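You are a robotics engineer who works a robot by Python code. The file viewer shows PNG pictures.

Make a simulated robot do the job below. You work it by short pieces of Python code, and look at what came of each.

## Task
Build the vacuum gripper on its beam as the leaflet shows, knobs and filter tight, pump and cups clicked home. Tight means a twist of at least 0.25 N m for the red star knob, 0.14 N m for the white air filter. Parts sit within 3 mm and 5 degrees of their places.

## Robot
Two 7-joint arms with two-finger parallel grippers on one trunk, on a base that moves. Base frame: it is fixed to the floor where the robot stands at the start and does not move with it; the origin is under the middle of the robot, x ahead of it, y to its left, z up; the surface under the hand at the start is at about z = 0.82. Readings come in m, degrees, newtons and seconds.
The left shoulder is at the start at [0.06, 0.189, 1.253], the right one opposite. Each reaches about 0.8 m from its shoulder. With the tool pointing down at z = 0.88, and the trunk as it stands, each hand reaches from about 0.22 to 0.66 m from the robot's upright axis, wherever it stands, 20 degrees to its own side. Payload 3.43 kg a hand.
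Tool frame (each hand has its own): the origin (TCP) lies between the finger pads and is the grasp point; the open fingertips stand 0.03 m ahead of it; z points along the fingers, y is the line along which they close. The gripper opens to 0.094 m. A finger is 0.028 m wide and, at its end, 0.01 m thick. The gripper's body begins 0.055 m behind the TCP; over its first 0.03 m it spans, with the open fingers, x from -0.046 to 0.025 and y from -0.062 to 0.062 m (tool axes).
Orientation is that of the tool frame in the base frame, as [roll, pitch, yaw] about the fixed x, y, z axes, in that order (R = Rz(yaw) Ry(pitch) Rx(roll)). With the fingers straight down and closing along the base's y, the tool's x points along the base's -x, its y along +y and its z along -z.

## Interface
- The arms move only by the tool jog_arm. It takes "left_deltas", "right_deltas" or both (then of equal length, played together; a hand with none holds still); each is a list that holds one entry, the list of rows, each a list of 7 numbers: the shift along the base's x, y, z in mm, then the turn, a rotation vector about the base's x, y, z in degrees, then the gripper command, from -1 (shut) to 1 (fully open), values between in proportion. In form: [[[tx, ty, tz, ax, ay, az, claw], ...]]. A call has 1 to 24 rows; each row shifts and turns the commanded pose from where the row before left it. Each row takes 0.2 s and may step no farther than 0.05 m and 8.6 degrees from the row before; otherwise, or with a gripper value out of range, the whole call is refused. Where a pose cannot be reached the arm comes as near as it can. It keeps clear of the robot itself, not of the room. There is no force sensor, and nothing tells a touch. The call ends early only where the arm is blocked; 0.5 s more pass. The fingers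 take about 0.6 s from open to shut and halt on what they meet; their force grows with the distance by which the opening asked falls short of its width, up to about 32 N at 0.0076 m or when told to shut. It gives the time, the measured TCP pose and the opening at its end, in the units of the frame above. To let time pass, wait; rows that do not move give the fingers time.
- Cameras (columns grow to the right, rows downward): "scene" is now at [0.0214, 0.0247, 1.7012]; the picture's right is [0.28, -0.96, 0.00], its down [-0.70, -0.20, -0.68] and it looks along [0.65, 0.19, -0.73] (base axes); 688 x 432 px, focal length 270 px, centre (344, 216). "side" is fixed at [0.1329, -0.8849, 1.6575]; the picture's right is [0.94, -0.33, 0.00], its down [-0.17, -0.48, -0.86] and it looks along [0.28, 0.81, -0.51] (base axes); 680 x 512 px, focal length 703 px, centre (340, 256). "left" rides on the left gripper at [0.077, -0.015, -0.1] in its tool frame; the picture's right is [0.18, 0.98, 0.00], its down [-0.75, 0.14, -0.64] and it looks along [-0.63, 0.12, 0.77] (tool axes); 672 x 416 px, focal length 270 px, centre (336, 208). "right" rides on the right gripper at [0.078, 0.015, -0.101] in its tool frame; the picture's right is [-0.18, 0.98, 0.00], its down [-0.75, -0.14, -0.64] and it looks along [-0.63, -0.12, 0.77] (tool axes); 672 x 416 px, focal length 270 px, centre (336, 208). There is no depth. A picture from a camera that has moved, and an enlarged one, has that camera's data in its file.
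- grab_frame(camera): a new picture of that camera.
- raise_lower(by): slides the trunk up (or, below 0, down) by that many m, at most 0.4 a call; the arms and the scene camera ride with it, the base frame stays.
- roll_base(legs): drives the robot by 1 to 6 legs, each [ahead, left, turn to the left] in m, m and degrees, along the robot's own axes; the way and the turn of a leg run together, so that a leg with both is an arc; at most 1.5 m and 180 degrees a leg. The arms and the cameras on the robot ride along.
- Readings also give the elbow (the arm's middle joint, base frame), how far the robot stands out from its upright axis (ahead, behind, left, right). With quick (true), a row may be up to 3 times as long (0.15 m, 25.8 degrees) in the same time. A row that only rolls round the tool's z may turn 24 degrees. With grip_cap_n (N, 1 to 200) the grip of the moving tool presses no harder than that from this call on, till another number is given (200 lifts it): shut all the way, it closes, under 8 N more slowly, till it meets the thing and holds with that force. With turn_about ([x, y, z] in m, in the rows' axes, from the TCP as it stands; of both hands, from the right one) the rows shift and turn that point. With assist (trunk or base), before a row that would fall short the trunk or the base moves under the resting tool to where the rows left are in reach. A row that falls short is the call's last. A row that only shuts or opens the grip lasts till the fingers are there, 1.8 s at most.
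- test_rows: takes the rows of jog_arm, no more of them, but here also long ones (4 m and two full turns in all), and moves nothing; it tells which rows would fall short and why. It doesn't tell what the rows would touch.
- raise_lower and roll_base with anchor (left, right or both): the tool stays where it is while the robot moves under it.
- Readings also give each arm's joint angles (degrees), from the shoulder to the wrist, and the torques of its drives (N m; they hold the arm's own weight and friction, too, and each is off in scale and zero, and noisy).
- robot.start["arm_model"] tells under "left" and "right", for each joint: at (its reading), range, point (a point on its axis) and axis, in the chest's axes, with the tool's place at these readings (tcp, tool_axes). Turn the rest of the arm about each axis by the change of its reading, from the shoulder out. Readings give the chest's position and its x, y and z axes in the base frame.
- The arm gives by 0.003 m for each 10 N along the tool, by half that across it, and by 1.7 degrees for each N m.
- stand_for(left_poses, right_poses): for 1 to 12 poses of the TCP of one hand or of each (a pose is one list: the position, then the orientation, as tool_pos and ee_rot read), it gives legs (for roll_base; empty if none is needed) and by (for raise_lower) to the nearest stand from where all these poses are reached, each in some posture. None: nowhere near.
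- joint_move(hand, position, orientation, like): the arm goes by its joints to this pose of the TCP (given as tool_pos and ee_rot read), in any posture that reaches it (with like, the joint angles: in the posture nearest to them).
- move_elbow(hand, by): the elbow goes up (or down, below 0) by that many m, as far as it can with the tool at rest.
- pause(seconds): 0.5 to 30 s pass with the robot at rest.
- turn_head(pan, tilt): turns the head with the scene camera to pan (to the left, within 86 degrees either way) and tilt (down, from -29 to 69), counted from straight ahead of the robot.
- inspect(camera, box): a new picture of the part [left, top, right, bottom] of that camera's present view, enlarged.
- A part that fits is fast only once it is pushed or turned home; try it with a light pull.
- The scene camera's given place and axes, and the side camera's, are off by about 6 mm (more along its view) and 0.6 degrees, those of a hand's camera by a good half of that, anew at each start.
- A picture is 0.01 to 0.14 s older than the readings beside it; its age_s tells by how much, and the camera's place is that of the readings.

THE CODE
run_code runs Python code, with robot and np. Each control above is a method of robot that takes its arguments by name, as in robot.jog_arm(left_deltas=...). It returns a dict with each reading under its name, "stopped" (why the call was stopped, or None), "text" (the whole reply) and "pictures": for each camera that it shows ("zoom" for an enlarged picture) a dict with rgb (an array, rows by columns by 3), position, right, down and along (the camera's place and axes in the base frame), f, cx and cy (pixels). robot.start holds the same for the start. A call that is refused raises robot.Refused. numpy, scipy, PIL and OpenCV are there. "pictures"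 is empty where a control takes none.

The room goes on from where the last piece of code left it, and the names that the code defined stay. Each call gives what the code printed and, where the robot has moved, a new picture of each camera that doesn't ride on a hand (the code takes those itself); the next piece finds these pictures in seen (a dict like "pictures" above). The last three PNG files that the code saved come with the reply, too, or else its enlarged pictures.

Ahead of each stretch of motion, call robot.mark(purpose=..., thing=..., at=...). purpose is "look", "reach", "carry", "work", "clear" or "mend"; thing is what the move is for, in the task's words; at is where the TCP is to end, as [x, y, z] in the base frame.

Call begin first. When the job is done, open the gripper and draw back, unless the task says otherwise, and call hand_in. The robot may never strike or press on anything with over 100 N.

Request:
begin()

```text
The code runs in /workdir/runs/start0.
time: 0.0
left_tool_pos: [0.2374, 0.4998, 1.1308]
left_ee_rot: [-179.9, 0.0, -180.0]
left_width: 0.0941
left_joint angles: [60.2, 16.0, 15.8, 108.2, 0.0, 40.0, -60.2]
left_joint torques: [1.36, -9.01, -7.17, -3.87, -0.05, 0.03, -0.09]
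left_elbow: [0.1404, 0.324, 1.5211]
right_tool_pos: [0.3245, -0.1287, 1.1582]
right_ee_rot: [-179.9, -0.1, -180.0]
right_width: 0.0942
right_joint angles: [-12.7, 0.7, 14.5, 126.8, 0.0, 38.0, 12.7]
right_joint torques: [-0.05, -6.1, -6.7, -4.14, 0.04, -0.04, 0.1]
right_elbow: [0.1356, -0.1703, 1.5565]
trunk travel left (down, up): [-0.825, 0.165]
robot x, y, heading: [0.0037, 0.0001, 0.2]
stands out: [0.374, 0.23, 0.562, 0.266]
chest position: [0.0019, 0.0015, 1.2521]
chest axes: [[1.0, 0.0, -0.0006], [0.0, 1.0, -0.001], [0.0006, 0.001, 1.0]]
head pan, tilt: [16.0, 47.1]
at 0 s; pictures: scene, side
```

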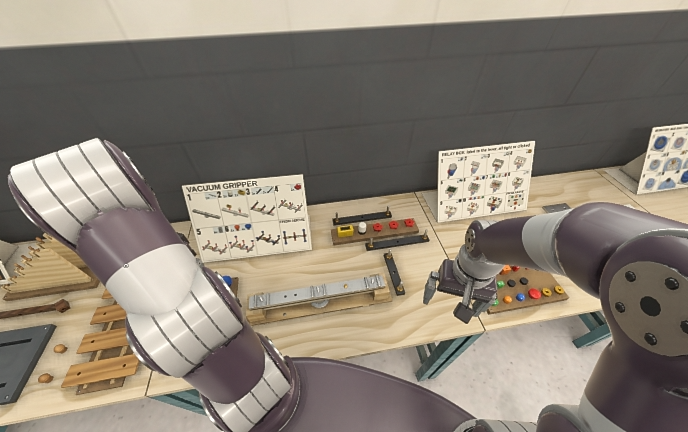

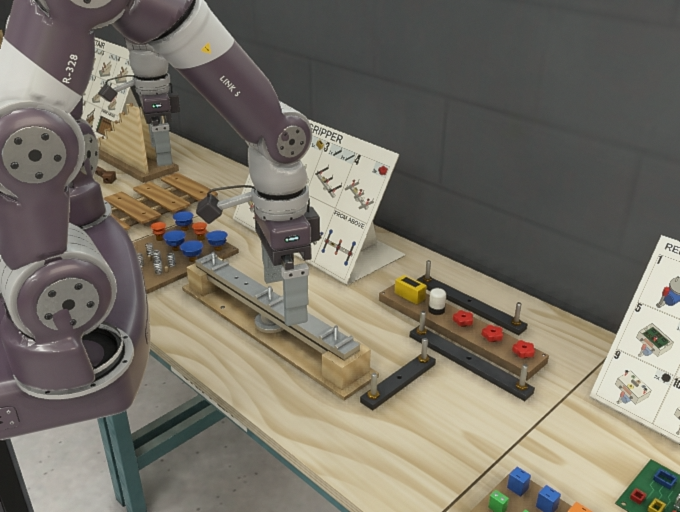

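```python
import numpy as np
from PIL import Image
def save(p,name):
    Image.fromarray(np.asarray(p['rgb']).astype(np.uint8)).save(name)
r=robot.inspect(camera="scene",box=[175,165,320,270])
print(r['text']); print(r['pictures'].keys())
z=r['pictures']['zoom']; print({k:(v if k!='rgb' else v.shape) for k,v in z.items()})
save(z,'a.png')
r=robot.inspect(camera="scene",box=[180,170,250,225]); save(r['pictures']['zoom'],'b.png')
r=robot.inspect(camera="scene",box=[245,170,315,225]); save(r['pictures']['zoom'],'c.png')
print(robot.start.keys()); print(robot.start['arm_model'])
```

```text
4.11 times; it has an f, cx and cy of its own
dict_keys(['zoom'])
{'position': array([0.0214, 0.0247, 1.7012]), 'right': array([ 2.758e-01, -9.612e-01,  8.000e-04]), 'down': array([-0.7044, -0.2027, -0.6803]), 'along': array([ 0.6541,  0.1871, -0.7329]), 'f': 1109.3, 'cx': 741.0, 'cy': 209.8, 'age_s': 0.045, 'rgb': (432, 688, 3)}
dict_keys(['stopped', 'text', 'time', 'left_tool_pos', 'left_ee_rot', 'left_width', 'left_joint angles', 'left_joint torques', 'left_elbow', 'right_tool_pos', 'right_ee_rot', 'right_width', 'right_joint angles', 'right_joint torques', 'right_elbow', 'trunk travel left (down, up)', 'robot x, y, heading', 'stands out', 'chest position', 'chest axes', 'head pan, tilt', 'pictures', 'arm_model'])
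{'left': {'at': [60.16, 16.01, 15.8, 108.21, -0.01, 39.98, -60.16], 'range': [[-129.0, 129.0], [-18.0, 155.0], [-26.0, 95.0], [2.0, 147.0], [-164.0, 164.0], [-115.0, 55.0], [-172.0, 172.0]], 'point': [[0.0593, 0.1877, -0.0994], [0.0592, 0.1876, 0.0006], [0.0809, 0.2254, 0.1533], [0.1371, 0.3234, 0.27], [0.1781, 0.3948, 0.2261], [0.2369, 0.4974, 0.0853], [0.237, 0.4975, 0.0153]], 'axis': [[-0.0006, -0.001, 1.0], [-0.8674, 0.4976, 0.0], [-0.8674, 0.4976, 0.0], [-0.8674, 0.4976, 0.0], [-0.3202, -0.5581, 0.7655], [-0.8674, 0.4976, 0.0], [-0.0006, -0.0011, 1.0]], 'slides': [False, False, False, False, False, False, False], 'tcp': [0.2371, 0.4976, -0.1197], 'tool_axes': [[-1.0, 0.0, -0.0006], [0.0, 1.0, 0.0011], [0.0006, 0.0011, -1.0]]}, 'right': {'at': [-12.73, 0.74, 14.46, 126.8, 0.0, 38.0, 12.73], 'range': [[-129.0, 129.0], [-18.0, 155.0], [-26.0, 95.0], [2.0, 147.0], [-164.0, 164.0], [-115.0, 55.0], [-172.0, 172.0]], 'point': [[0.0593, -0.19, -0.0998], [0.0592, -0.1901, 0.0002], [0.0611, -0.1898, 0.159], [0.1343, -0.1734, 0.3032], [0.2129, -0.1556, 0.2564], [0.3235, -0.1305, 0.1115], [0.3235, -0.1304, 0.0415]], 'axis': [[0.0006, 0.001, -1.0], [-0.2203, 0.9754, 0.0008], [-0.2203, 0.9754, 0.0008], [-0.2203, 0.9754, 0.0008], [0.601, 0.1364, -0.7875], [-0.2203, 0.9754, 0.0008], [0.0007, 0.001, -1.0]], 'slides': [False, False, False, False, False, False, False], 'tcp': [0.3236, -0.1303, -0.0935], 'tool_axes': [[-1.0, 0.0, -0.0007], [0.0, 1.0, 0.001], [0.0007, 0.001, -1.0]]}}
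at 0 s; pictures: a.png, b.png, c.png
```

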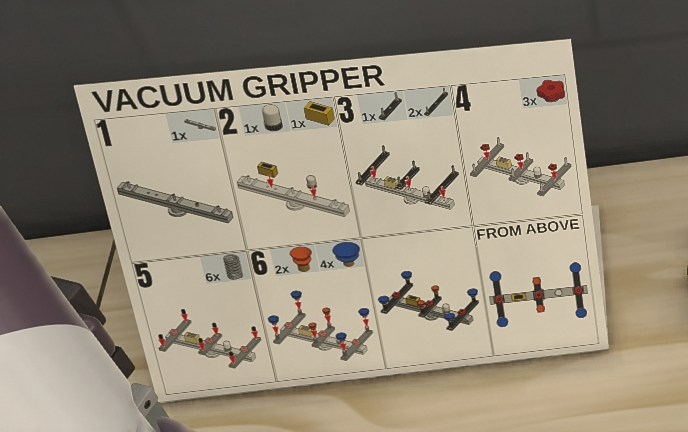

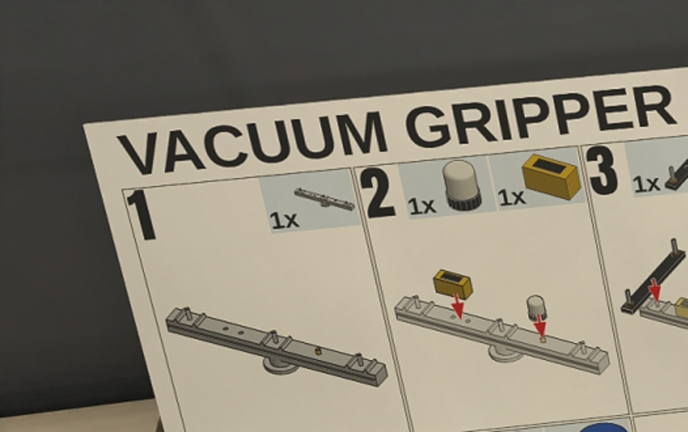

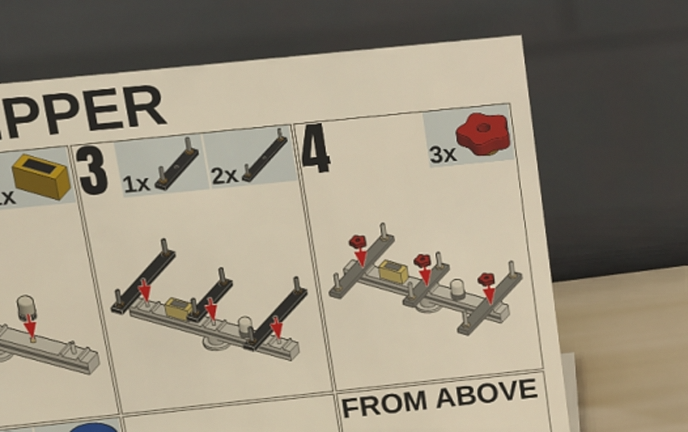

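```python
r=robot.inspect(camera="scene",box=[192,212,262,262]); save(r['pictures']['zoom'],'a.png')
r=robot.inspect(camera="scene",box=[248,208,318,258]); save(r['pictures']['zoom'],'b.png')
r=robot.inspect(camera="scene",box=[235,260,405,330]); save(r['pictures']['zoom'],'c.png')
```

```text
at 0 s; pictures: a.png, b.png, c.png
```

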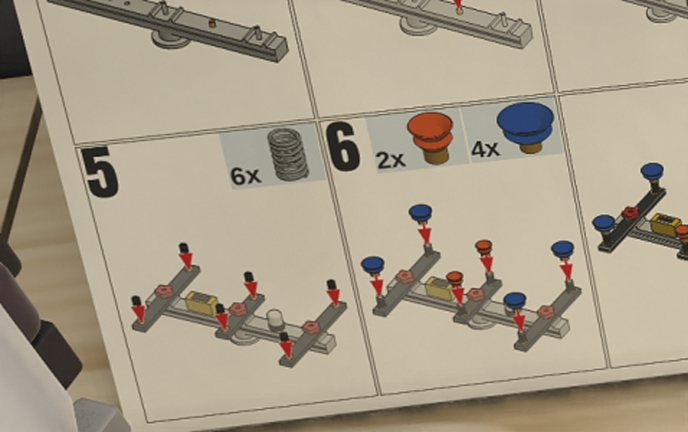

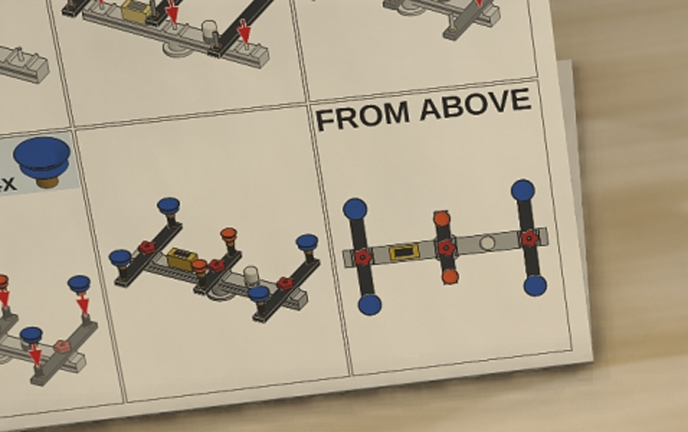

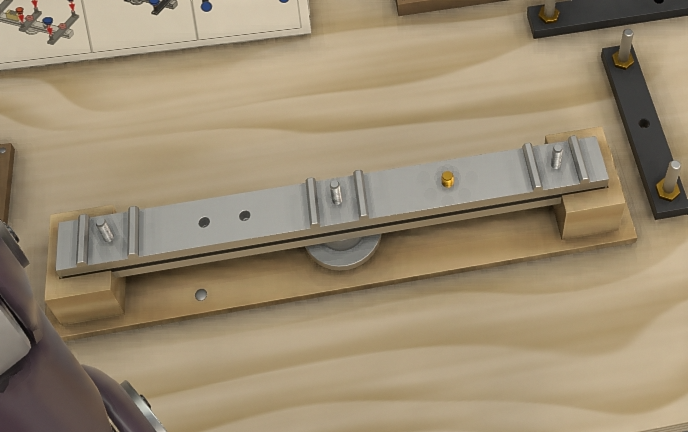

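```python
r=robot.inspect(camera="side",box=[130,195,250,290]); save(r['pictures']['zoom'],'a.png')
r=robot.inspect(camera="side",box=[175,240,385,400]); save(r['pictures']['zoom'],'b.png')
r=robot.inspect(camera="side",box=[350,250,560,410]); save(r['pictures']['zoom'],'c.png')
```

```text
at 0 s; pictures: a.png, b.png, c.png
```

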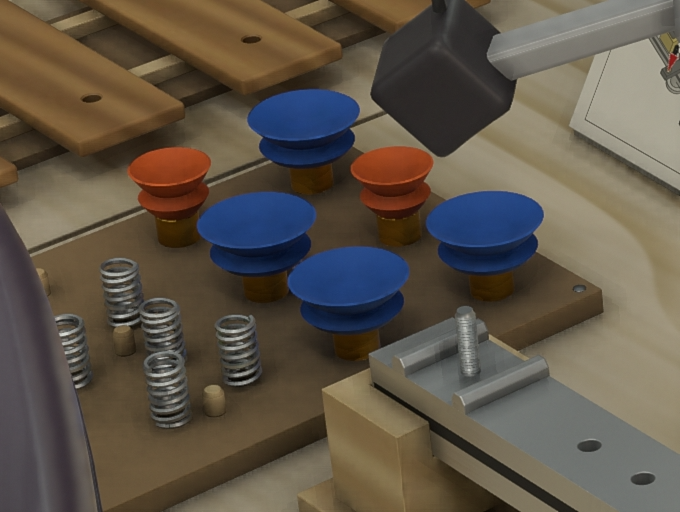

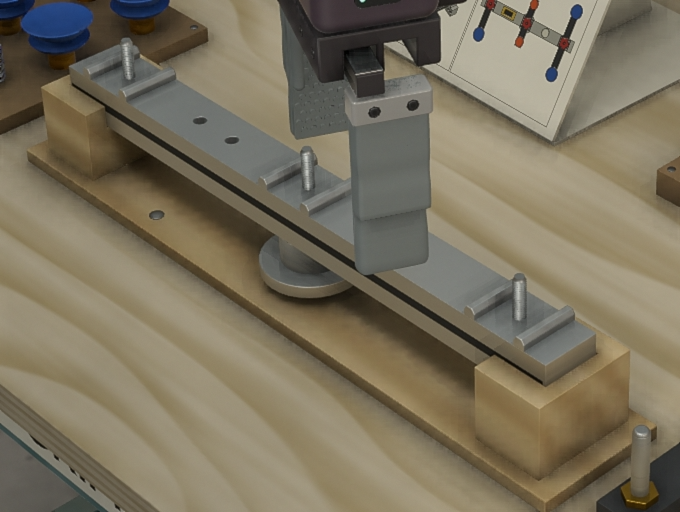

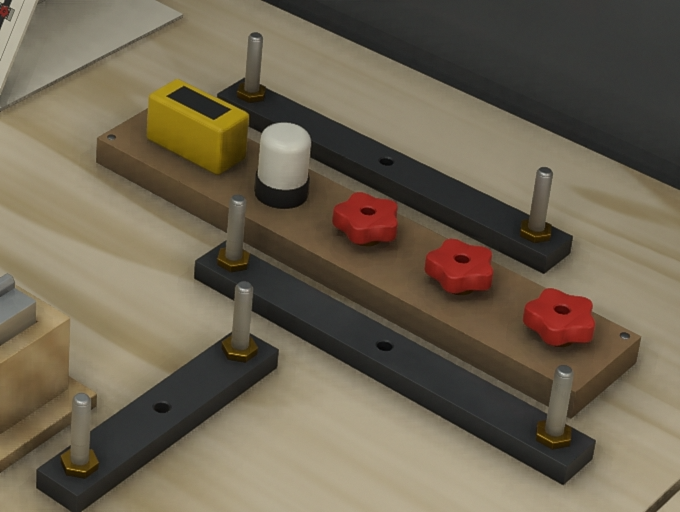

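```python
r=robot.grab_frame(camera="left"); L0=r['pictures']['left']; save(L0,'a.png')
print({k:(v if k!='rgb' else v.shape) for k,v in L0.items()})
r=robot.grab_frame(camera="right"); R0=r['pictures']['right']; save(R0,'b.png')
print({k:(v if k!='rgb' else v.shape) for k,v in R0.items()})
print(r['text'])
r=robot.inspect(camera="scene",box=[320,190,440,300]); save(r['pictures']['zoom'],'c.png')
```

```text
{'position': array([0.1609, 0.4846, 1.2322]), 'right': array([-0.1859,  0.9826, -0.0021]), 'down': array([0.7534, 0.1439, 0.6416]), 'along': array([ 0.6307,  0.1177, -0.767 ]), 'f': 269.8, 'cx': 336.0, 'cy': 208.0, 'age_s': 0.018, 'rgb': (416, 672, 3)}
{'position': array([ 0.2481, -0.1138,  1.259 ]), 'right': array([ 0.1841,  0.9829, -0.0017]), 'down': array([ 0.7542, -0.1401,  0.6415]), 'along': array([ 0.6304, -0.1194, -0.767 ]), 'f': 269.8, 'cx': 336.0, 'cy': 208.0, 'age_s': 0.045, 'rgb': (416, 672, 3)}
taken
at 0 s; pictures: a.png, b.png, c.png
```

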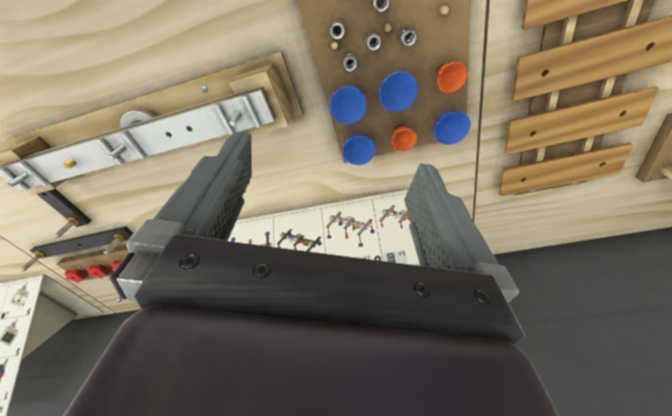

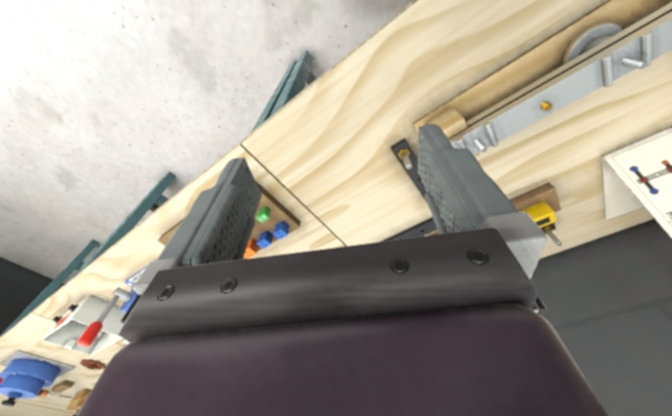

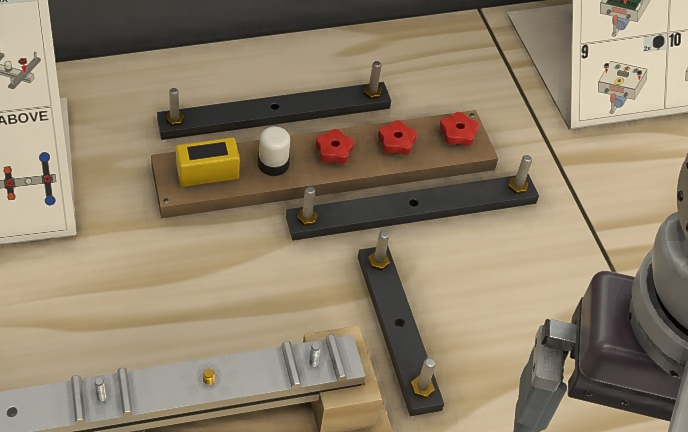

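```python
from scipy.spatial.transform import Rotation as Rot
import cv2
def ray(p,u,v):
    d=np.array(p['along'])+np.array(p['right'])*(u-p['cx'])/p['f']+np.array(p['down'])*(v-p['cy'])/p['f']
    return np.array(p['position']),d/np.linalg.norm(d)
def onz(p,u,v,z):
    o,d=ray(p,u,v); return o+d*(z-o[2])/d[2]
def proj(p,X):
    X=np.array(X)-np.array(p['position']); 
    M=np.array([p['right'],p['down'],p['along']]).T
    a=np.linalg.solve(M,X.T).T
    return np.stack([p['cx']+p['f']*a[...,0]/a[...,2],p['cy']+p['f']*a[...,1]/a[...,2]],-1)
def tri(obs):
    A=np.zeros((3,3));b=np.zeros(3);rs=[]
    for p,u,v in obs:
        o,d=ray(p,u,v);M=np.eye(3)-np.outer(d,d);A+=M;b+=M@o;rs.append((o,M))
    X=np.linalg.solve(A,b)
    return X,[round(float(np.linalg.norm(M@(X-o)))*1000,1) for o,M in rs]
Z={}
def zoom(cam,box,name=None,f=None):
    p=robot.inspect(camera=cam,box=[int(b) for b in box])['pictures']['zoom']
    if name: Z[name]=p
    if f: save(p,f)
    return p
np.set_printoptions(precision=4,suppress=True,linewidth=160)
sb=zoom('scene',[235,260,405,330],'sb'); sp=zoom('scene',[320,190,440,300],'sp')
db=zoom('side',[175,240,385,400],'db'); dp=zoom('side',[350,250,560,410],'dp'); dc=zoom('side',[130,195,250,290],'dc')
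pts={'studL':[(sb,100,220),(db,127,41)],'studM':[(sb,334,183),(db,307,149)],'studR':[(sb,558,149),(db,519,277)],
'h1':[(sb,204,222),(db,199,120)],'h2':[(sb,245,216),(db,232,140)],
'baseHole':[(sb,201,294),(db,157,215)],
'barS_hole':[(sp,399,322),(dp,162,407)],'barA_hole':[(sp,413,202),(dp,384,345)],'barB_hole':[(sp,274,106),(dp,386,161)],
'k1':[(sp,335,143),(dp,368,211)],'k2':[(sp,398,134),(dp,462,258)],'k3':[(sp,460,126),(dp,562,310)],
'pump':[(sp,207,151),(dp,198,102)],'filter':[(sp,274,135),(dp,285,133)],
'S_pin1':[(sp,384,234),(dp,244,286)],'S_pin2':[(sp,430,362),(dp,81,398)],
'A_pin1':[(sp,310,189),(dp,238,199)],'A_pin2':[(sp,527,158),(dp,563,369)],
'B_pin1':[(sp,173,91),(dp,255,36)],'B_pin2':[(sp,376,64),(dp,544,171)]}
for k,o in pts.items(): print(k,*tri(o))
zoom('left',[300,0,490,175],'lc','a.png'); zoom('left',[0,50,310,240],'lb','b.png'); zoom('right',[400,0,672,200],'rb','c.png')
```

```text
studL [0.3041 0.3699 0.9405] [8.8, 8.8]
studM [0.3817 0.2138 0.938 ] [8.7, 8.7]
studR [0.4594 0.0557 0.9355] [8.4, 8.4]
h1 [0.3348 0.3046 0.9137] [8.9, 8.9]
h2 [0.349  0.2767 0.9126] [8.5, 8.5]
baseHole [0.3037 0.3044 0.8492] [9.6, 9.6]
barS_hole [ 0.5564 -0.0085  0.8472] [9.4, 9.4]
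barA_hole [ 0.6974 -0.0006  0.848 ] [9.2, 9.2]
barB_hole [0.7856 0.1638 0.8501] [8.4, 8.4]
k1 [0.7305 0.0879 0.8744] [8.5, 8.5]
k2 [0.7605 0.028  0.8742] [8.7, 8.7]
k3 [ 0.7906 -0.0322  0.8725] [8.8, 8.8]
pump [0.6702 0.2067 0.8927] [7.8, 7.8]
filter [0.7015 0.1464 0.9005] [8.4, 8.4]
S_pin1 [0.6161 0.0212 0.8943] [8.8, 8.8]
S_pin2 [ 0.4956 -0.0379  0.8935] [9.4, 9.4]
A_pin1 [0.648  0.098  0.8956] [8.8, 8.8]
A_pin2 [ 0.7465 -0.0992  0.8934] [9.0, 9.0]
B_pin1 [0.7354 0.2619 0.8975] [7.5, 7.5]
B_pin2 [0.8352 0.066  0.8943] [8.2, 8.2]
at 0 s; pictures: a.png, b.png, c.png
```

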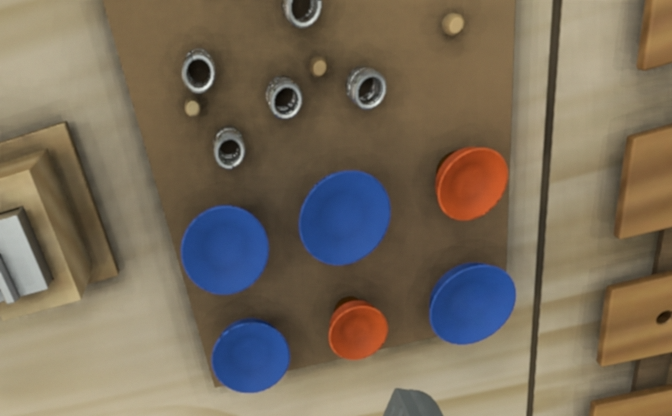

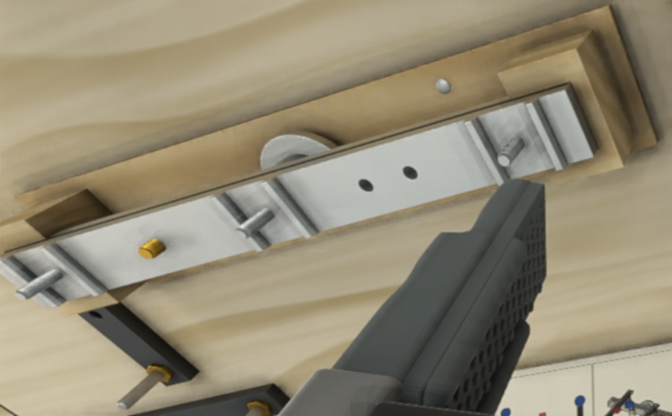

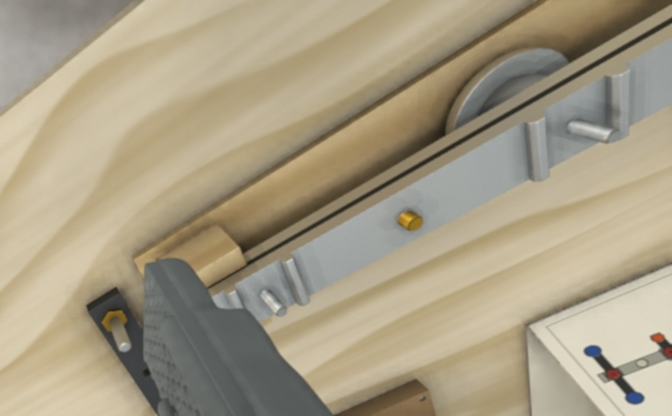

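```python
from scipy.optimize import least_squares
lb,lc,rb=Z['lb'],Z['lc'],Z['rb']
pts['studL'].append((lb,504,160)); pts['studM'].append((lb,244,231)); pts['studR'].append((lb,21,294))
pts['h1'].append((lb,410,172)); pts['h2'].append((lb,365,185)); pts['baseHole'].append((lb,444,86))
pts['studM'].append((rb,609,135)); pts['studR'].append((rb,281,310))
pts['nip']=[(sb,448,175),(lb,145,251),(rb,413,222)]
pts['S_pin1'].append((lb,122,405)); pts['S_pin2'].append((rb,125,346)); pts['barS_hole']+= [(lb,97,314),(rb,146,372)]
pts['cupB1']=[(dc,348,272),(lc,224,250)];pts['cupB2']=[(dc,485,215),(lc,251,356)];pts['cupB3']=[(dc,257,216),(lc,345,217)];pts['cupB4']=[(dc,304,112),(lc,473,304)]
pts['cupO1']=[(dc,392,164),(lc,358,330)];pts['cupO2']=[(dc,170,165),(lc,472,184)]
pts['sp1']=[(dc,236,321),(lc,229,149)];pts['sp2']=[(dc,164,358),(lc,198,72)];pts['sp3']=[(dc,159,305),(lc,286,99)];pts['sp4']=[(dc,119,265),(lc,369,89)]
camof={id(sb):0,id(sp):0,id(db):1,id(dp):1,id(dc):1,id(lb):2,id(lc):2,id(rb):3}
def adj(p,c):
    q=dict(p); Rm=Rot.from_rotvec(c[3:6]).as_matrix()
    q['position']=np.array(p['position'])+c[:3]
    for k in('right','down','along'): q[k]=Rm@np.array(p[k])
    return q
names=list(pts)
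X0=np.array([tri(pts[k])[0] for k in names])
sig=np.array([[.005]*3+[np.radians(.5)]*3]*2+[[.0025]*3+[np.radians(.3)]*3]*2)
def res(x):
    C=x[:24].reshape(4,6);X=x[24:].reshape(-1,3);r=[(C/sig).ravel()]
    for i,k in enumerate(names):
        for p,u,v in pts[k]:
            r.append((proj(adj(p,C[camof[id(p)]]),X[i])-[u,v])/1.2)
    d=dict(zip(names,X))
    r.append(np.array([d['studL'][2]-d['studR'][2],d['studM'][2]-d['studR'][2],d['barS_hole'][2]-d['barB_hole'][2],d['barA_hole'][2]-d['barB_hole'][2],d['k1'][2]-d['k3'][2],d['cupB1'][2]-d['cupB4'][2]])/0.0005)
    return np.concatenate(r)
s=least_squares(res,np.r_[np.zeros(24),X0.ravel()],loss='soft_l1',x_scale=0.001)
C0=s.x[:24].reshape(4,6);P0=dict(zip(names,s.x[24:].reshape(-1,3)))
print(np.c_[C0[:,:3]*1000,np.degrees(C0[:,3:])], np.sqrt(np.mean(s.fun**2)))
ub=P0['studR']-P0['studL'];ub[2]=0;ub/=np.linalg.norm(ub);wb=np.array([-ub[1],ub[0],0])
print(np.degrees(np.arctan2(wb[1],wb[0])))
for k in names: print(k,P0[k],'u,w',round(P0[k]@ub,4),round(P0[k]@wb,4),[np.round(proj(adj(p,C0[camof[id(p)]]),P0[k])-[u,v],1).tolist() for p,u,v in pts[k]])
S0=robot.start['pictures']['scene'];D0=robot.start['pictures']['side']
for uv in[(420,344),(300,364),(160,395)]:
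    X=onz(adj(S0,C0[0]),*uv,0.82);print(X,X@ub,X@wb)
for uv in[(200,395),(340,505)]:
    X=onz(adj(D0,C0[1]),*uv,0.82);print(X,X@ub,X@wb)
```

```text
[[-5.358   0.628  -2.5274  0.1194  0.4923 -0.2356]
 [ 6.5091 -1.0805 -3.1335 -0.3503 -0.0813 -0.19  ]
 [-2.2906  0.0916  1.4731 -0.2962 -0.0213 -0.2869]
 [ 2.1078  0.0167 -0.0415  0.2752 -0.0118 -0.1394]] 0.3968806308957212
25.552922709734766
studL [0.3107 0.3823 0.9153] u,w -0.2109 0.4452 [[0.8, 0.4], [0.5, -0.4], [0.5, -0.5]]
studM [0.3881 0.2208 0.915 ] u,w -0.0318 0.4454 [[-0.2, 0.6], [-0.5, 0.1], [-0.4, 1.3], [0.3, 0.3]]
studR [0.4658 0.0579 0.9152] u,w 0.1487 0.4452 [[-0.2, -0.6], [-0.8, 0.3], [0.3, 0.0], [-0.7, 0.2]]
h1 [0.3418 0.3155 0.8885] u,w -0.1372 0.4444 [[-0.2, -0.2], [0.8, -0.3], [-0.1, -1.1]]
h2 [0.3559 0.2862 0.8883] u,w -0.1046 0.4446 [[0.2, -0.9], [0.2, -0.2], [0.1, -1.3]]
baseHole [0.3096 0.3155 0.8227] u,w -0.1511 0.4154 [[-0.3, -0.0], [0.9, -0.2], [-0.1, -0.8]]
barS_hole [ 0.5635 -0.0084  0.8262] u,w 0.2506 0.5047 [[0.3, -0.0], [0.5, 0.0], [-0.4, 0.1], [1.3, -0.9]]
barA_hole [ 0.7065 -0.0005  0.8262] u,w 0.3053 0.6372 [[-0.2, 0.3], [0.2, 0.0]]
barB_hole [0.7982 0.1671 0.8262] u,w 0.1936 0.7922 [[-0.1, 0.0], [0.0, 0.0]]
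k1 [0.7412 0.0896 0.8522] u,w 0.2389 0.7073 [[-0.1, 0.0], [0.0, 0.0]]
k2 [0.7707 0.028  0.8529] u,w 0.3072 0.7074 [[0.0, -0.0], [-0.0, 0.0]]
k3 [ 0.8003 -0.0336  0.8522] u,w 0.3755 0.7075 [[0.1, -0.1], [-0.1, 0.0]]
pump [0.6818 0.2118 0.8691] u,w 0.103 0.7065 [[0.1, -0.5], [-0.2, 0.2]]
filter [0.7126 0.1495 0.8779] u,w 0.1725 0.7073 [[-0.0, 0.3], [0.1, -0.1]]
S_pin1 [0.6239 0.0211 0.8741] u,w 0.25 0.572 [[0.6, 0.1], [-0.2, -0.1], [0.3, 0.2]]
S_pin2 [ 0.5014 -0.0378  0.8736] u,w 0.2504 0.4361 [[-0.2, 0.2], [0.1, -0.2], [-0.2, -0.0]]
A_pin1 [0.6576 0.1002 0.8736] u,w 0.1933 0.6365 [[-0.1, 0.4], [0.2, -0.2]]
A_pin2 [ 0.7548 -0.1016  0.8743] u,w 0.4173 0.6372 [[0.0, -0.1], [-0.0, 0.0]]
B_pin1 [0.7489 0.2682 0.8732] u,w 0.0811 0.7913 [[0.0, -0.4], [-0.2, 0.2]]
B_pin2 [0.847  0.0664 0.873 ] u,w 0.3054 0.7928 [[0.0, -0.2], [-0.1, 0.1]]
nip [0.4265 0.1388 0.8999] u,w 0.0588 0.4447 [[-0.3, 0.7], [-0.1, 0.5], [-0.1, 0.1]]
cupB1 [0.282  0.5215 0.8619] u,w -0.3488 0.4793 [[0.3, 0.7], [0.6, -0.2]]
cupB2 [0.3452 0.5523 0.8617] u,w -0.3494 0.5497 [[-0.4, 0.3], [-0.0, 0.9]]
cupB3 [0.2526 0.5834 0.8617] u,w -0.4174 0.4795 [[-0.5, 0.2], [-0.1, 0.7]]
cupB4 [0.2864 0.6753 0.8616] u,w -0.4857 0.5497 [[-0.5, -1.0], [-0.7, 0.2]]
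cupO1 [0.3157 0.6137 0.8606] u,w -0.4175 0.5495 [[-0.2, 0.1], [-0.0, 0.3]]
cupO2 [0.2235 0.6452 0.8604] u,w -0.4857 0.48 [[0.5, -0.2], [0.1, -0.5]]
sp1 [0.2331 0.5136 0.8521] u,w -0.3629 0.4318 [[-0.6, 0.2], [-0.1, 0.8]]
sp2 [0.2015 0.491  0.8535] u,w -0.356 0.3936 [[0.1, -0.0], [0.0, -0.1]]
sp3 [0.2049 0.5373 0.8522] u,w -0.3964 0.4166 [[0.1, -0.0], [0.0, -0.2]]
sp4 [0.1929 0.5775 0.8519] u,w -0.4378 0.4232 [[0.3, -0.1], [0.1, -0.3]]
[ 0.3375 -0.1236  0.82  ] 0.2570524217829524 0.25119829535675575
[0.1856 0.211  0.82  ] -0.11028595331067721 0.25850196964835503
[0.0093 0.5532 0.82  ] -0.49504734323236427 0.24700147388140783
[0.2199 0.0688 0.82  ] 0.03273233790240856 0.22805650330480717
[ 0.372  -0.2325  0.82  ] 0.3702511108105724 0.23535782533211994
at 0 s; pictures: none, as the robot has not moved
```

```python
zoom('side',[0,230,376,512],None,'a.png'); zoom('scene',[130,300,620,432],None,'b.png')
TH=np.degrees(np.arctan2(wb[1],wb[0]))
def W(u,w,z): return ub*u+wb*w+np.array([0,0,z])
def pose(u,w,z,yaw): return list(W(u,w,z))+[180,0,180+TH+yaw]
rp=[pose(.103,.707,.87,90),pose(.172,.707,.87,0),pose(.375,.707,.87,0),pose(.194,.792,.85,90),pose(.305,.637,.85,90),pose(.25,.505,.85,0),pose(-.211,.445,.92,0),pose(-.12,.445,.92,90),pose(.149,.445,.92,0),pose(.194,.792,.95,90),pose(-.211,.445,1.0,0)]
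print(robot.stand_for(right_poses=rp)['text'])
lp=[pose(-.35,.55,.87,0),pose(-.486,.55,.87,0),pose(-.356,.39,.86,0),pose(-.44,.37,.86,0),pose(-.211,.333,.94,0),pose(-.211,.557,.94,0),pose(.149,.333,.94,0),pose(.149,.557,.94,0),pose(.149,.557,1.0,0)]
print(robot.stand_for(left_poses=lp)['text'])
print(robot.stand_for(left_poses=lp,right_poses=rp)['text'])
```

```text
legs: [[0.225, 0.075, 0.0], [0.0, 0.0, 30.0]]
by: 0.0
legs: [[0.075, 0.0, 0.0]]
by: 0.0
legs: None
by: None
at 0 s; pictures: scene, side, a.png, b.png
```

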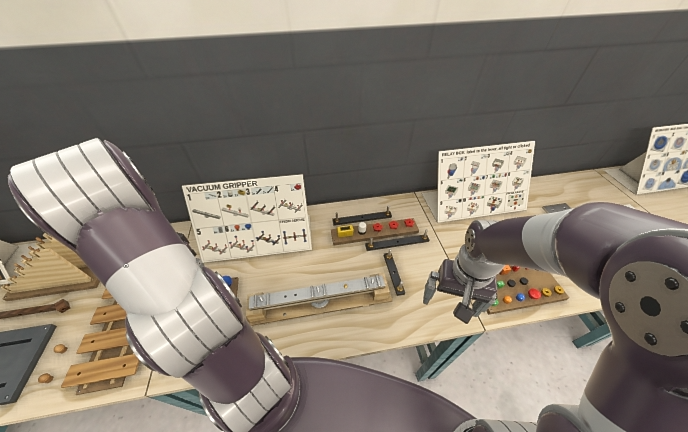

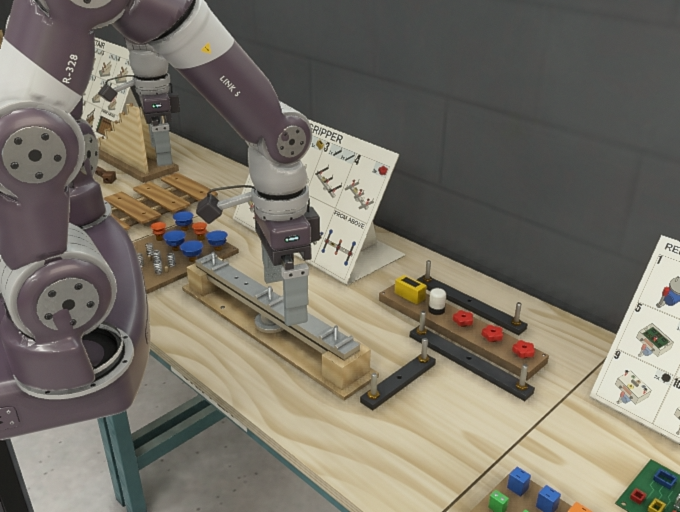

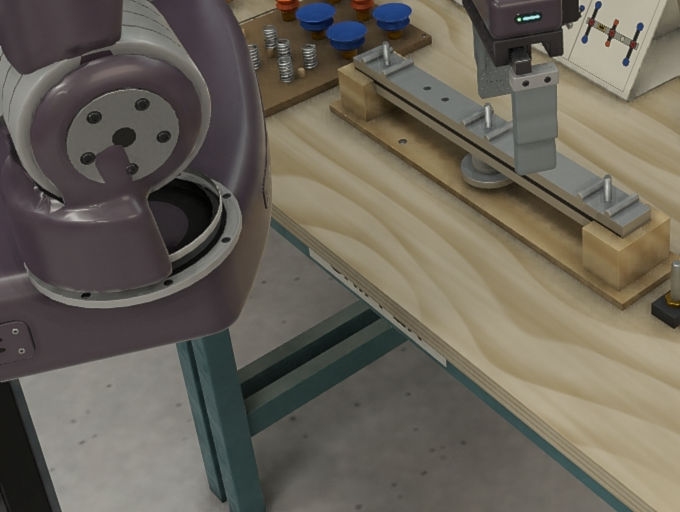

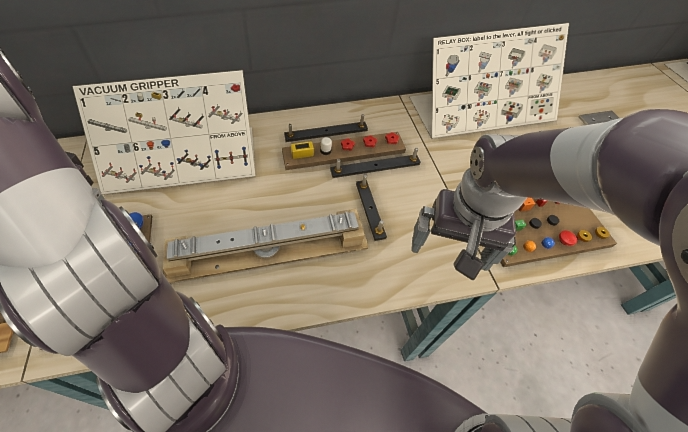

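```python
Sa=adj(S0,C0[0]);Da=adj(D0,C0[1])
def uwz(X): X=np.array(X); return np.array([X@ub,X@wb,X[2]])
print('leaf TR',uwz(tri([(Sa,303,174.5),(Da,399,154)])[0]),'leaf BR',uwz(tri([(Sa,312,250),(Da,348,282)])[0]))
print('leaf BL',uwz(onz(Sa,203,263,.816)))
print('wall',[uwz(onz(Sa,*uv,.815)) for uv in[(320,202),(400,194)]],uwz(onz(Da,500,279,.815)))
print('relay leaf',uwz(onz(Sa,437,222,.815)),uwz(onz(Da,590,398,.815)))
print('legs',uwz(onz(Sa,421,381,0)),uwz(onz(Da,138,511,0)))
st=robot.start
def RT(e): return Rot.from_euler('xyz',e,degrees=True)
def emul(hand,stand,seq):
    u0,w0,H=stand; o=W(u0,w0,0); Rz=Rot.from_euler('z',-(TH+H)+0.2,degrees=True)
    p=np.array(st[hand+'_tool_pos']); yaw=0; rows=[]
    for u,w,z,ps in seq:
        q=Rz.apply(W(u,w,z)-o)+[0.0037,0,0]; y=ps-H
        rows.append(list((q-p)*1000)+[0,0,y-yaw,1]); p=q;yaw=y
    return robot.test_rows(**{hand+'_deltas':[[list(map(float,r)) for r in rows]]})['text']
seq1=[(.103,.707,.96,90),(.103,.707,.87,90),(-.12,.445,1.0,90),(-.12,.445,.92,90),(.154,.792,.95,90),(.154,.792,.846,90),(-.211,.485,1.0,0),(-.211,.485,.92,0),(.149,.485,1.0,0),(.149,.485,.92,0),(.25,.545,.846,0),(-.03,.485,.92,0),(.375,.707,.865,30)]
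seq2=[(.149,.445,.99,170),(.149,.445,.93,170),(.149,.445,.93,-110),(-.03,.445,.93,-100),(-.03,.445,.93,200)]
for stand in[(0.06,0.21,0),(0.1,0.16,20),(0.12,0.13,35)]:
    print(stand); print(emul('right',stand,seq1)); print(emul('right',stand,seq2))
```

```text
leaf TR [-0.0335  0.812   1.0791] leaf BR [-0.0375  0.6627  0.8214]
leaf BL [-0.456  0.674  0.816]
wall [array([0.0229, 0.9285, 0.815 ]), array([0.4068, 0.9163, 0.815 ])] [0.1824 0.923  0.815 ]
relay leaf [0.5101 0.7172 0.815 ] [0.5124 0.7097 0.815 ]
legs [0.4489 0.2788 0.    ] [-0.5016  0.2944  0.    ]
(0.06, 0.21, 0)
every row is in reach
every row is in reach
(0.1, 0.16, 20)
every row is in reach
every row is in reach
(0.12, 0.13, 35)
every row is in reach
every row is in reach
at 0 s; pictures: scene, side
```

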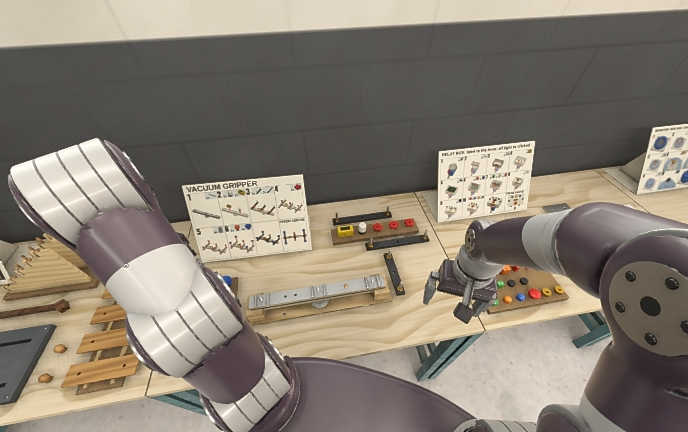

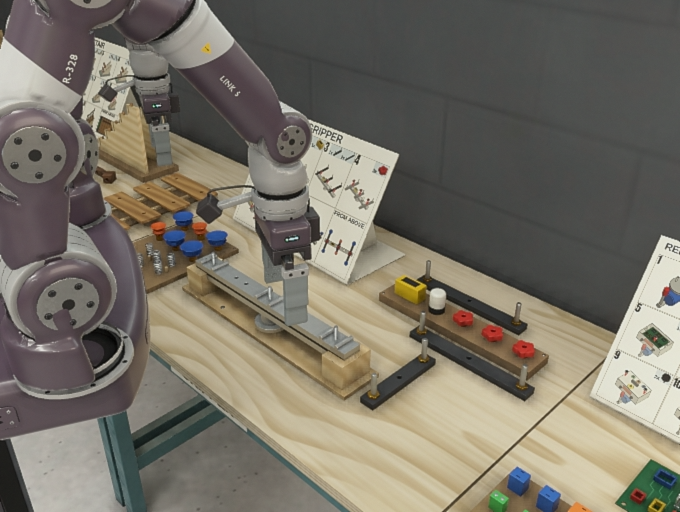

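```python
zoom('side',[380,255,494,341],'d1','a.png'); zoom('side',[285,300,399,412],'d2','b.png'); zoom('scene',[275,262,390,334],'s1','c.png')
```

```text
at 0 s; pictures: a.png, b.png, c.png
```

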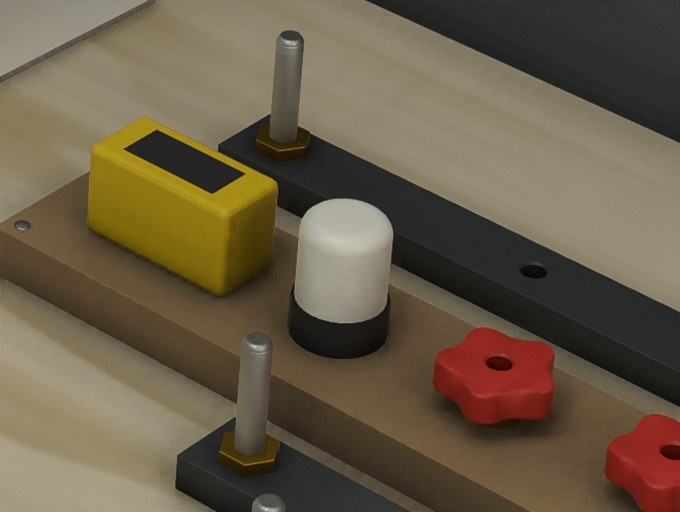

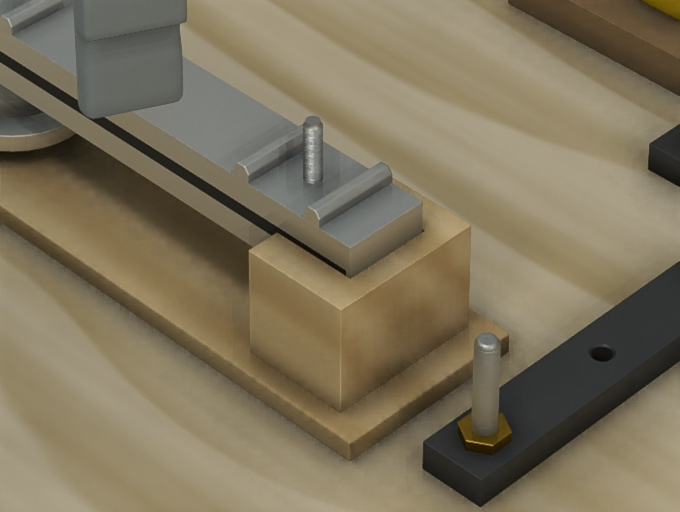

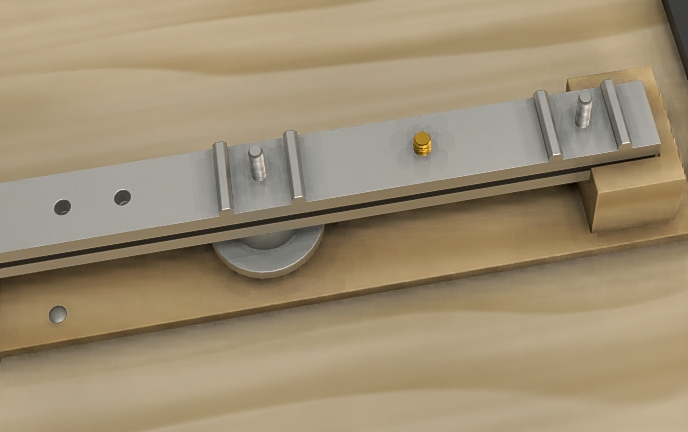

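```python
zoom('scene',[325,200,440,272],'s2','a.png'); zoom('side',[300,135,414,221],'d3','b.png'); zoom('side',[295,200,409,286],'d4','c.png')
```

```text
at 0 s; pictures: a.png, b.png, c.png
```

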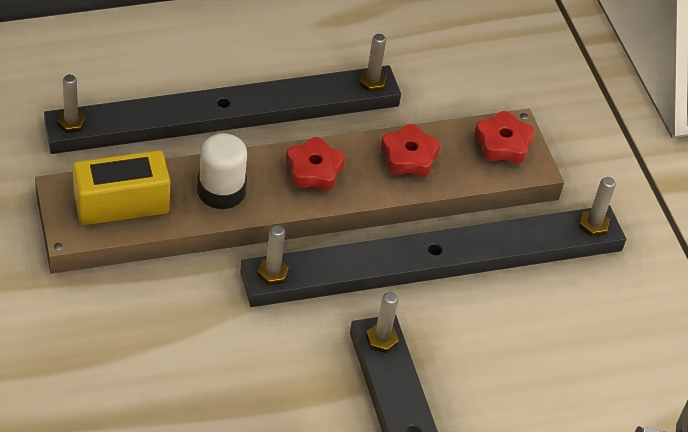

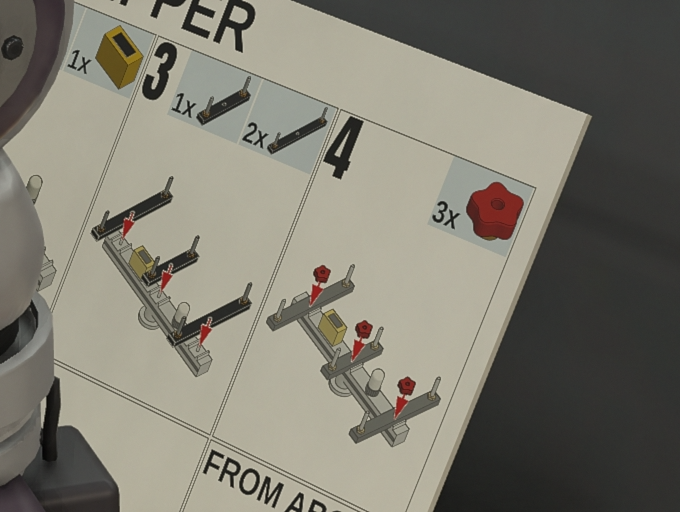

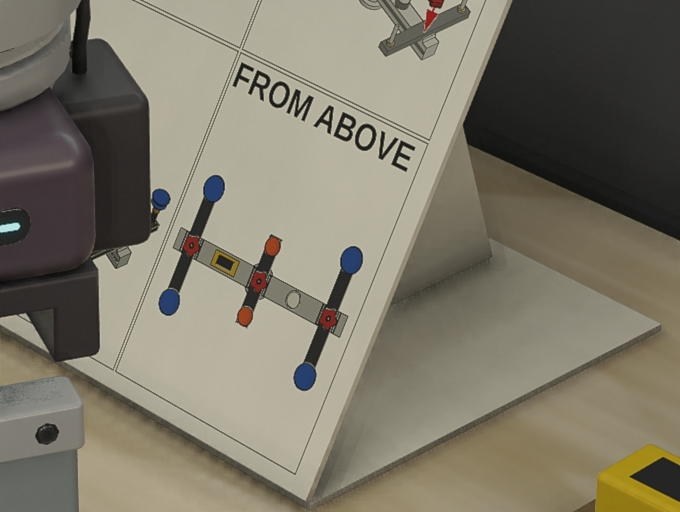

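```python
d1=adj(Z['d1'],C0[1]);d2=adj(Z['d2'],C0[1]);s1=adj(Z['s1'],C0[0]);s2=adj(Z['s2'],C0[0])
def zat(p,u,v,xy):
    o,d=ray(p,u,v); t=((np.array(xy[:2])-o[:2])@d[:2])/(d[:2]@d[:2]); return (o+t*d)[2]
def wid(p,px,X): return px/p['f']*((np.array(X)-p['position'])@p['along'])
def pr(n,X): print(n,np.round(uwz(X)*1000,1))
for uv in[(91,149),(146,117),(279,183),(226,216)]: pr('pumptop',onz(d1,*uv,.868))
X=onz(d1,226,216,.868);print('pump bottom',zat(d1,222,295,X))
pr('tray screw',tri([(d1,22,225),(s2,58,247)])[0])
print('filter d',wid(d1,96,P0['filter']),wid(d1,102,P0['filter']),'bottom',zat(d1,338,326,P0['filter']),'collar top',zat(d1,340,295,P0['filter']),'top',zat(d1,346,221,P0['filter']))
pr('k1',tri([(d1,498,363),(s2,315.5,159.5)])[0]);print('knob d',wid(d1,123,P0['k1']),'hole',wid(d1,29,P0['k1']))
for uv in[(422,443),(480,479)]: pr('barS corner',onz(d2,*uv,.826))
X=onz(d2,480,479,.826);print('bar bottom',zat(d2,480,507,X),'hole',wid(d2,27,P0['barS_hole']),'pin',wid(d2,27,P0['S_pin2']),'stud',wid(d2,20,P0['studR']))
print('nut top',zat(d2,485,430,P0['S_pin2']),'stud top',zat(d2,313,120,P0['studR']),zat(d2,313,179,P0['studR']))
for uv in[(350,247),(424,202),(249,184),(306,217),(319,227),(236,174)]: pr('beam',onz(d2,*uv,.8885))
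X=onz(d2,319,227,.8885);print('rib',zat(d2,315,208,X))
print('nip',wid(s1,19,P0['nip']),'holes',wid(s1,17,P0['h1']))
for uv in[(44,111),(49,140),(400,92),(395,66),(241,260),(250,295),(626,238),(613,208)]: pr('bars',onz(s2,*uv,.826))
for uv in[(36,177),(50,257),(564,184),(530,109)]: pr('tray',onz(s2,*uv,.835))
```

```text
pumptop [ 74.9 690.8 868. ]
pumptop [ 74.8 720.2 868. ]
pumptop [134.5 720.4 868. ]
pumptop [134.8 691.7 868. ]
pump bottom 0.8355697157135576
tray screw [ 55.5 677.9 832.8]
filter d 0.03210006037189253 0.03410631414513582 bottom 0.833811362493727 collar top 0.8465631923499302 top 0.8765848306585644
k1 [238.9 706.5 852.4]
knob d 0.040330158314176315 hole 0.009508736513098482
barS corner [236.3 417.4 826. ]
barS corner [265.  418.5 826. ]
bar bottom 0.8120847962506624 hole 0.010547540294661326 pin 0.009994344894921629 stud 0.007689481220568481
nut top 0.8296782763771403 stud top 0.9161091933087663 0.887719490470679
beam [189.5 425.5 888.5]
beam [190.2 465.2 888.5]
beam [134.7 425.1 888.5]
beam [164.8 426.4 888.5]
beam [172.7 425.6 888.5]
beam [126.5 425.9 888.5]
rib 0.8976030056045277
nip 0.010329551478704237 holes 0.00909776322807926
bars [ 64.1 806.5 826. ]
bars [ 63.7 778.3 826. ]
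bars [324.2 779.9 826. ]
bars [328.1 805.9 826. ]
bars [175.3 650.7 826. ]
bars [174.8 621.8 826. ]
bars [436.2 623.8 826. ]
bars [437.3 649.9 826. ]
tray [ 49.1 738.5 835. ]
tray [ 48.8 668.5 835. ]
tray [407.3 669.3 835. ]
tray [407.9 739.9 835. ]
at 0 s; pictures: none, as the robot has not moved
```

```python
def leg_to(r,u0,w0,H):
    x,y,h=r['robot x, y, heading']; D=W(u0,w0,0)-[x,y,0]; T=TH+H-h
    k=1 if abs(T)<1e-3 else (np.radians(T)/2)/np.sin(np.radians(T)/2)
    a=Rot.from_euler('z',-h-T/2,degrees=True).apply(D)*k
    return [float(a[0]),float(a[1]),float(T)]
leg=leg_to(st,0.08,0.17,15);print(leg)
robot.mark(purpose="reach",thing="pump",at=[float(v) for v in W(.105,.706,.875)])
r=robot.roll_base(legs=[leg]);print(r['text'])
r=robot.turn_head(pan=-10,tilt=60);print(r['text'])
last=r
R1=robot.grab_frame(camera="right")['pictures']['right'];save(R1,'a.png')
L1=robot.grab_frame(camera="left")['pictures']['left'];save(L1,'b.png')
```

```text
[0.17664962899282421, -0.06446530752519715, 40.35292270973476]
time: 2.4
left_tool_pos: [0.0447, 0.5344, 1.1312]
left_ee_rot: [-179.9, 0.0, -140.0]
left_width: 0.0941
left_joint angles: [60.2, 16.0, 15.8, 108.2, 0.0, 40.0, -60.2]
left_joint torques: [0.8, -8.9, -7.13, -4.29, -0.13, 0.04, -0.12]
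left_elbow: [0.084, 0.338, 1.5209]
right_tool_pos: [0.5153, 0.1103, 1.1592]
right_ee_rot: [-179.8, 0.0, -139.9]
right_width: 0.0942
right_joint angles: [-12.8, 0.7, 14.5, 126.8, -0.1, 38.0, 12.8]
right_joint torques: [0.66, -5.94, -6.56, -3.91, 0.08, -0.05, 0.03]
right_elbow: [0.3984, -0.0425, 1.5563]
trunk travel left (down, up): [-0.825, 0.165]
robot x, y, heading: [0.1879, 0.0003, 40.3]
stands out: [0.373, 0.263, 0.562, 0.266]
chest position: [0.1849, 0.0002, 1.2516]
chest axes: [[0.7646, 0.6445, 0.0006], [-0.6445, 0.7646, -0.0008], [-0.001, 0.0002, 1.0]]
head pan, tilt: [16.0, 47.1]
time: 3.7
left_tool_pos: [0.0461, 0.5343, 1.1311]
left_ee_rot: [-179.9, -0.1, -140.0]
left_width: 0.0941
left_joint angles: [60.1, 16.0, 15.8, 108.2, 0.0, 40.1, -60.1]
left_joint torques: [1.67, -9.07, -6.86, -3.99, -0.05, 0.04, -0.1]
left_elbow: [0.084, 0.338, 1.5209]
right_tool_pos: [0.5159, 0.1116, 1.1583]
right_ee_rot: [-179.8, -0.1, -139.9]
right_width: 0.0942
right_joint angles: [-12.7, 0.7, 14.5, 126.8, -0.1, 38.0, 12.8]
right_joint torques: [0.2, -6.08, -6.76, -3.92, 0.04, -0.07, 0.12]
right_elbow: [0.4015, -0.0424, 1.5583]
trunk travel left (down, up): [-0.825, 0.165]
robot x, y, heading: [0.1878, 0.0003, 40.3]
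stands out: [0.374, 0.263, 0.562, 0.266]
chest position: [0.1852, 0.0007, 1.2529]
chest axes: [[0.765, 0.6441, -0.0006], [-0.6441, 0.765, -0.001], [-0.0002, 0.0011, 1.0]]
head pan, tilt: [-10.0, 59.9]
at 4 s; pictures: scene, side, a.png, b.png
```

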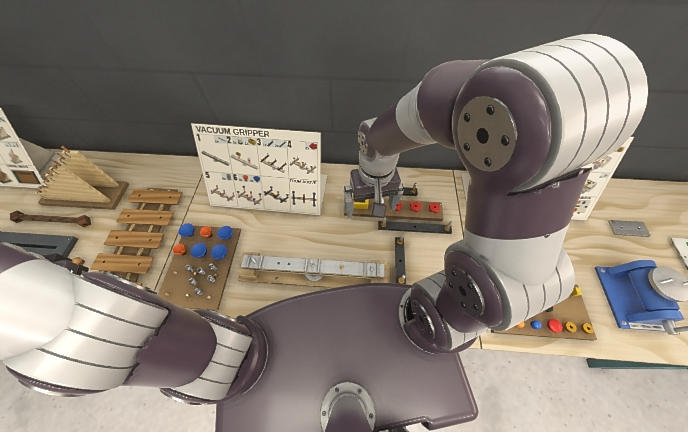

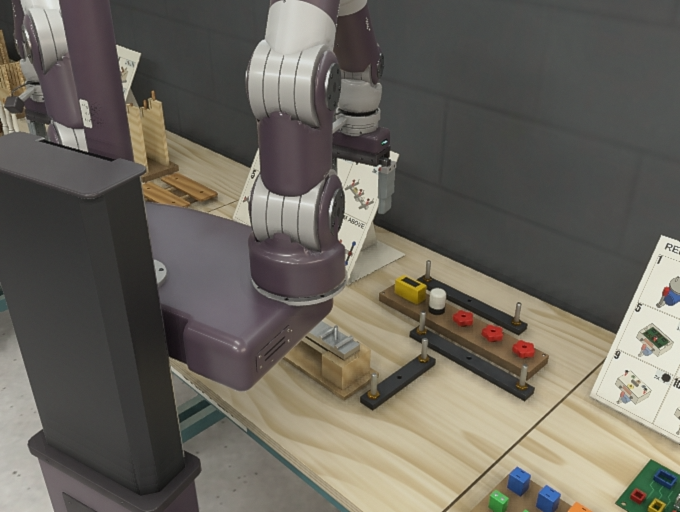

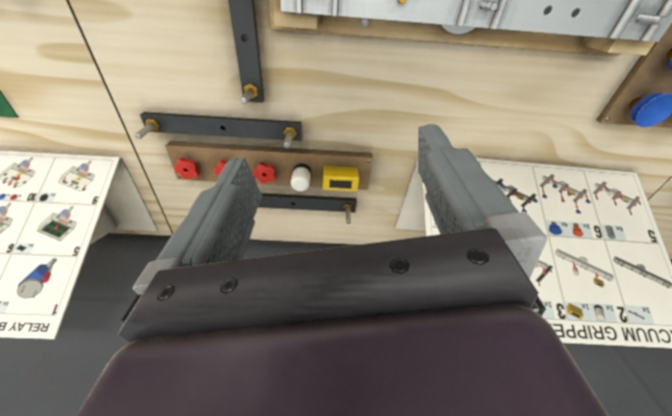

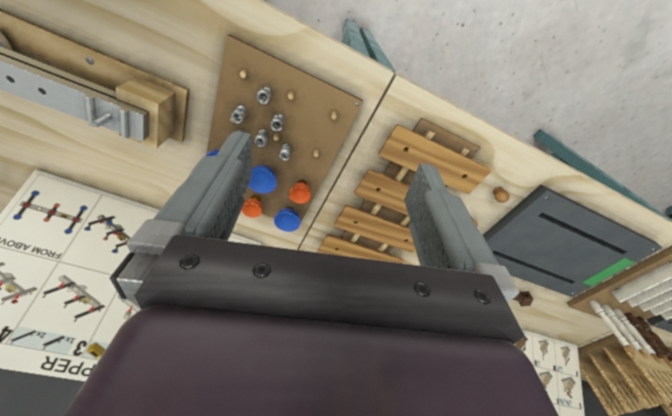

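```python
import time
t=time.time()
zoom('right',[190,145,302,214],'rfA','a.png'); zoom('right',[390,112,502,181],'rfB','b.png'); print(time.time()-t)
p=zoom('right',[120,0,400,230],'r1p','c.png'); print({k:v for k,v in p.items() if k!='rgb'}); print({k:v for k,v in R1.items() if k!='rgb'})
for k in('rfA','rfB'): print(Z[k]['f'],Z[k]['cx'],Z[k]['cy'])
```

```text
2.7729105949401855
{'position': array([0.4478, 0.0735, 1.2603]), 'right': array([-0.4922,  0.8705, -0.0027]), 'down': array([0.6674, 0.3794, 0.6408]), 'along': array([ 0.5589,  0.3135, -0.7677]), 'f': 487.9, 'cx': 473.5, 'cy': 376.2, 'age_s': 0.037}
{'position': array([0.4478, 0.0735, 1.2603]), 'right': array([-0.4922,  0.8705, -0.0027]), 'down': array([0.6674, 0.3794, 0.6408]), 'along': array([ 0.5589,  0.3135, -0.7677]), 'f': 269.8, 'cx': 336.0, 'cy': 208.0, 'age_s': 0.037}
1618.7 876.0 379.0
1618.7 -324.0 577.0
at 4 s; pictures: a.png, b.png, c.png
```

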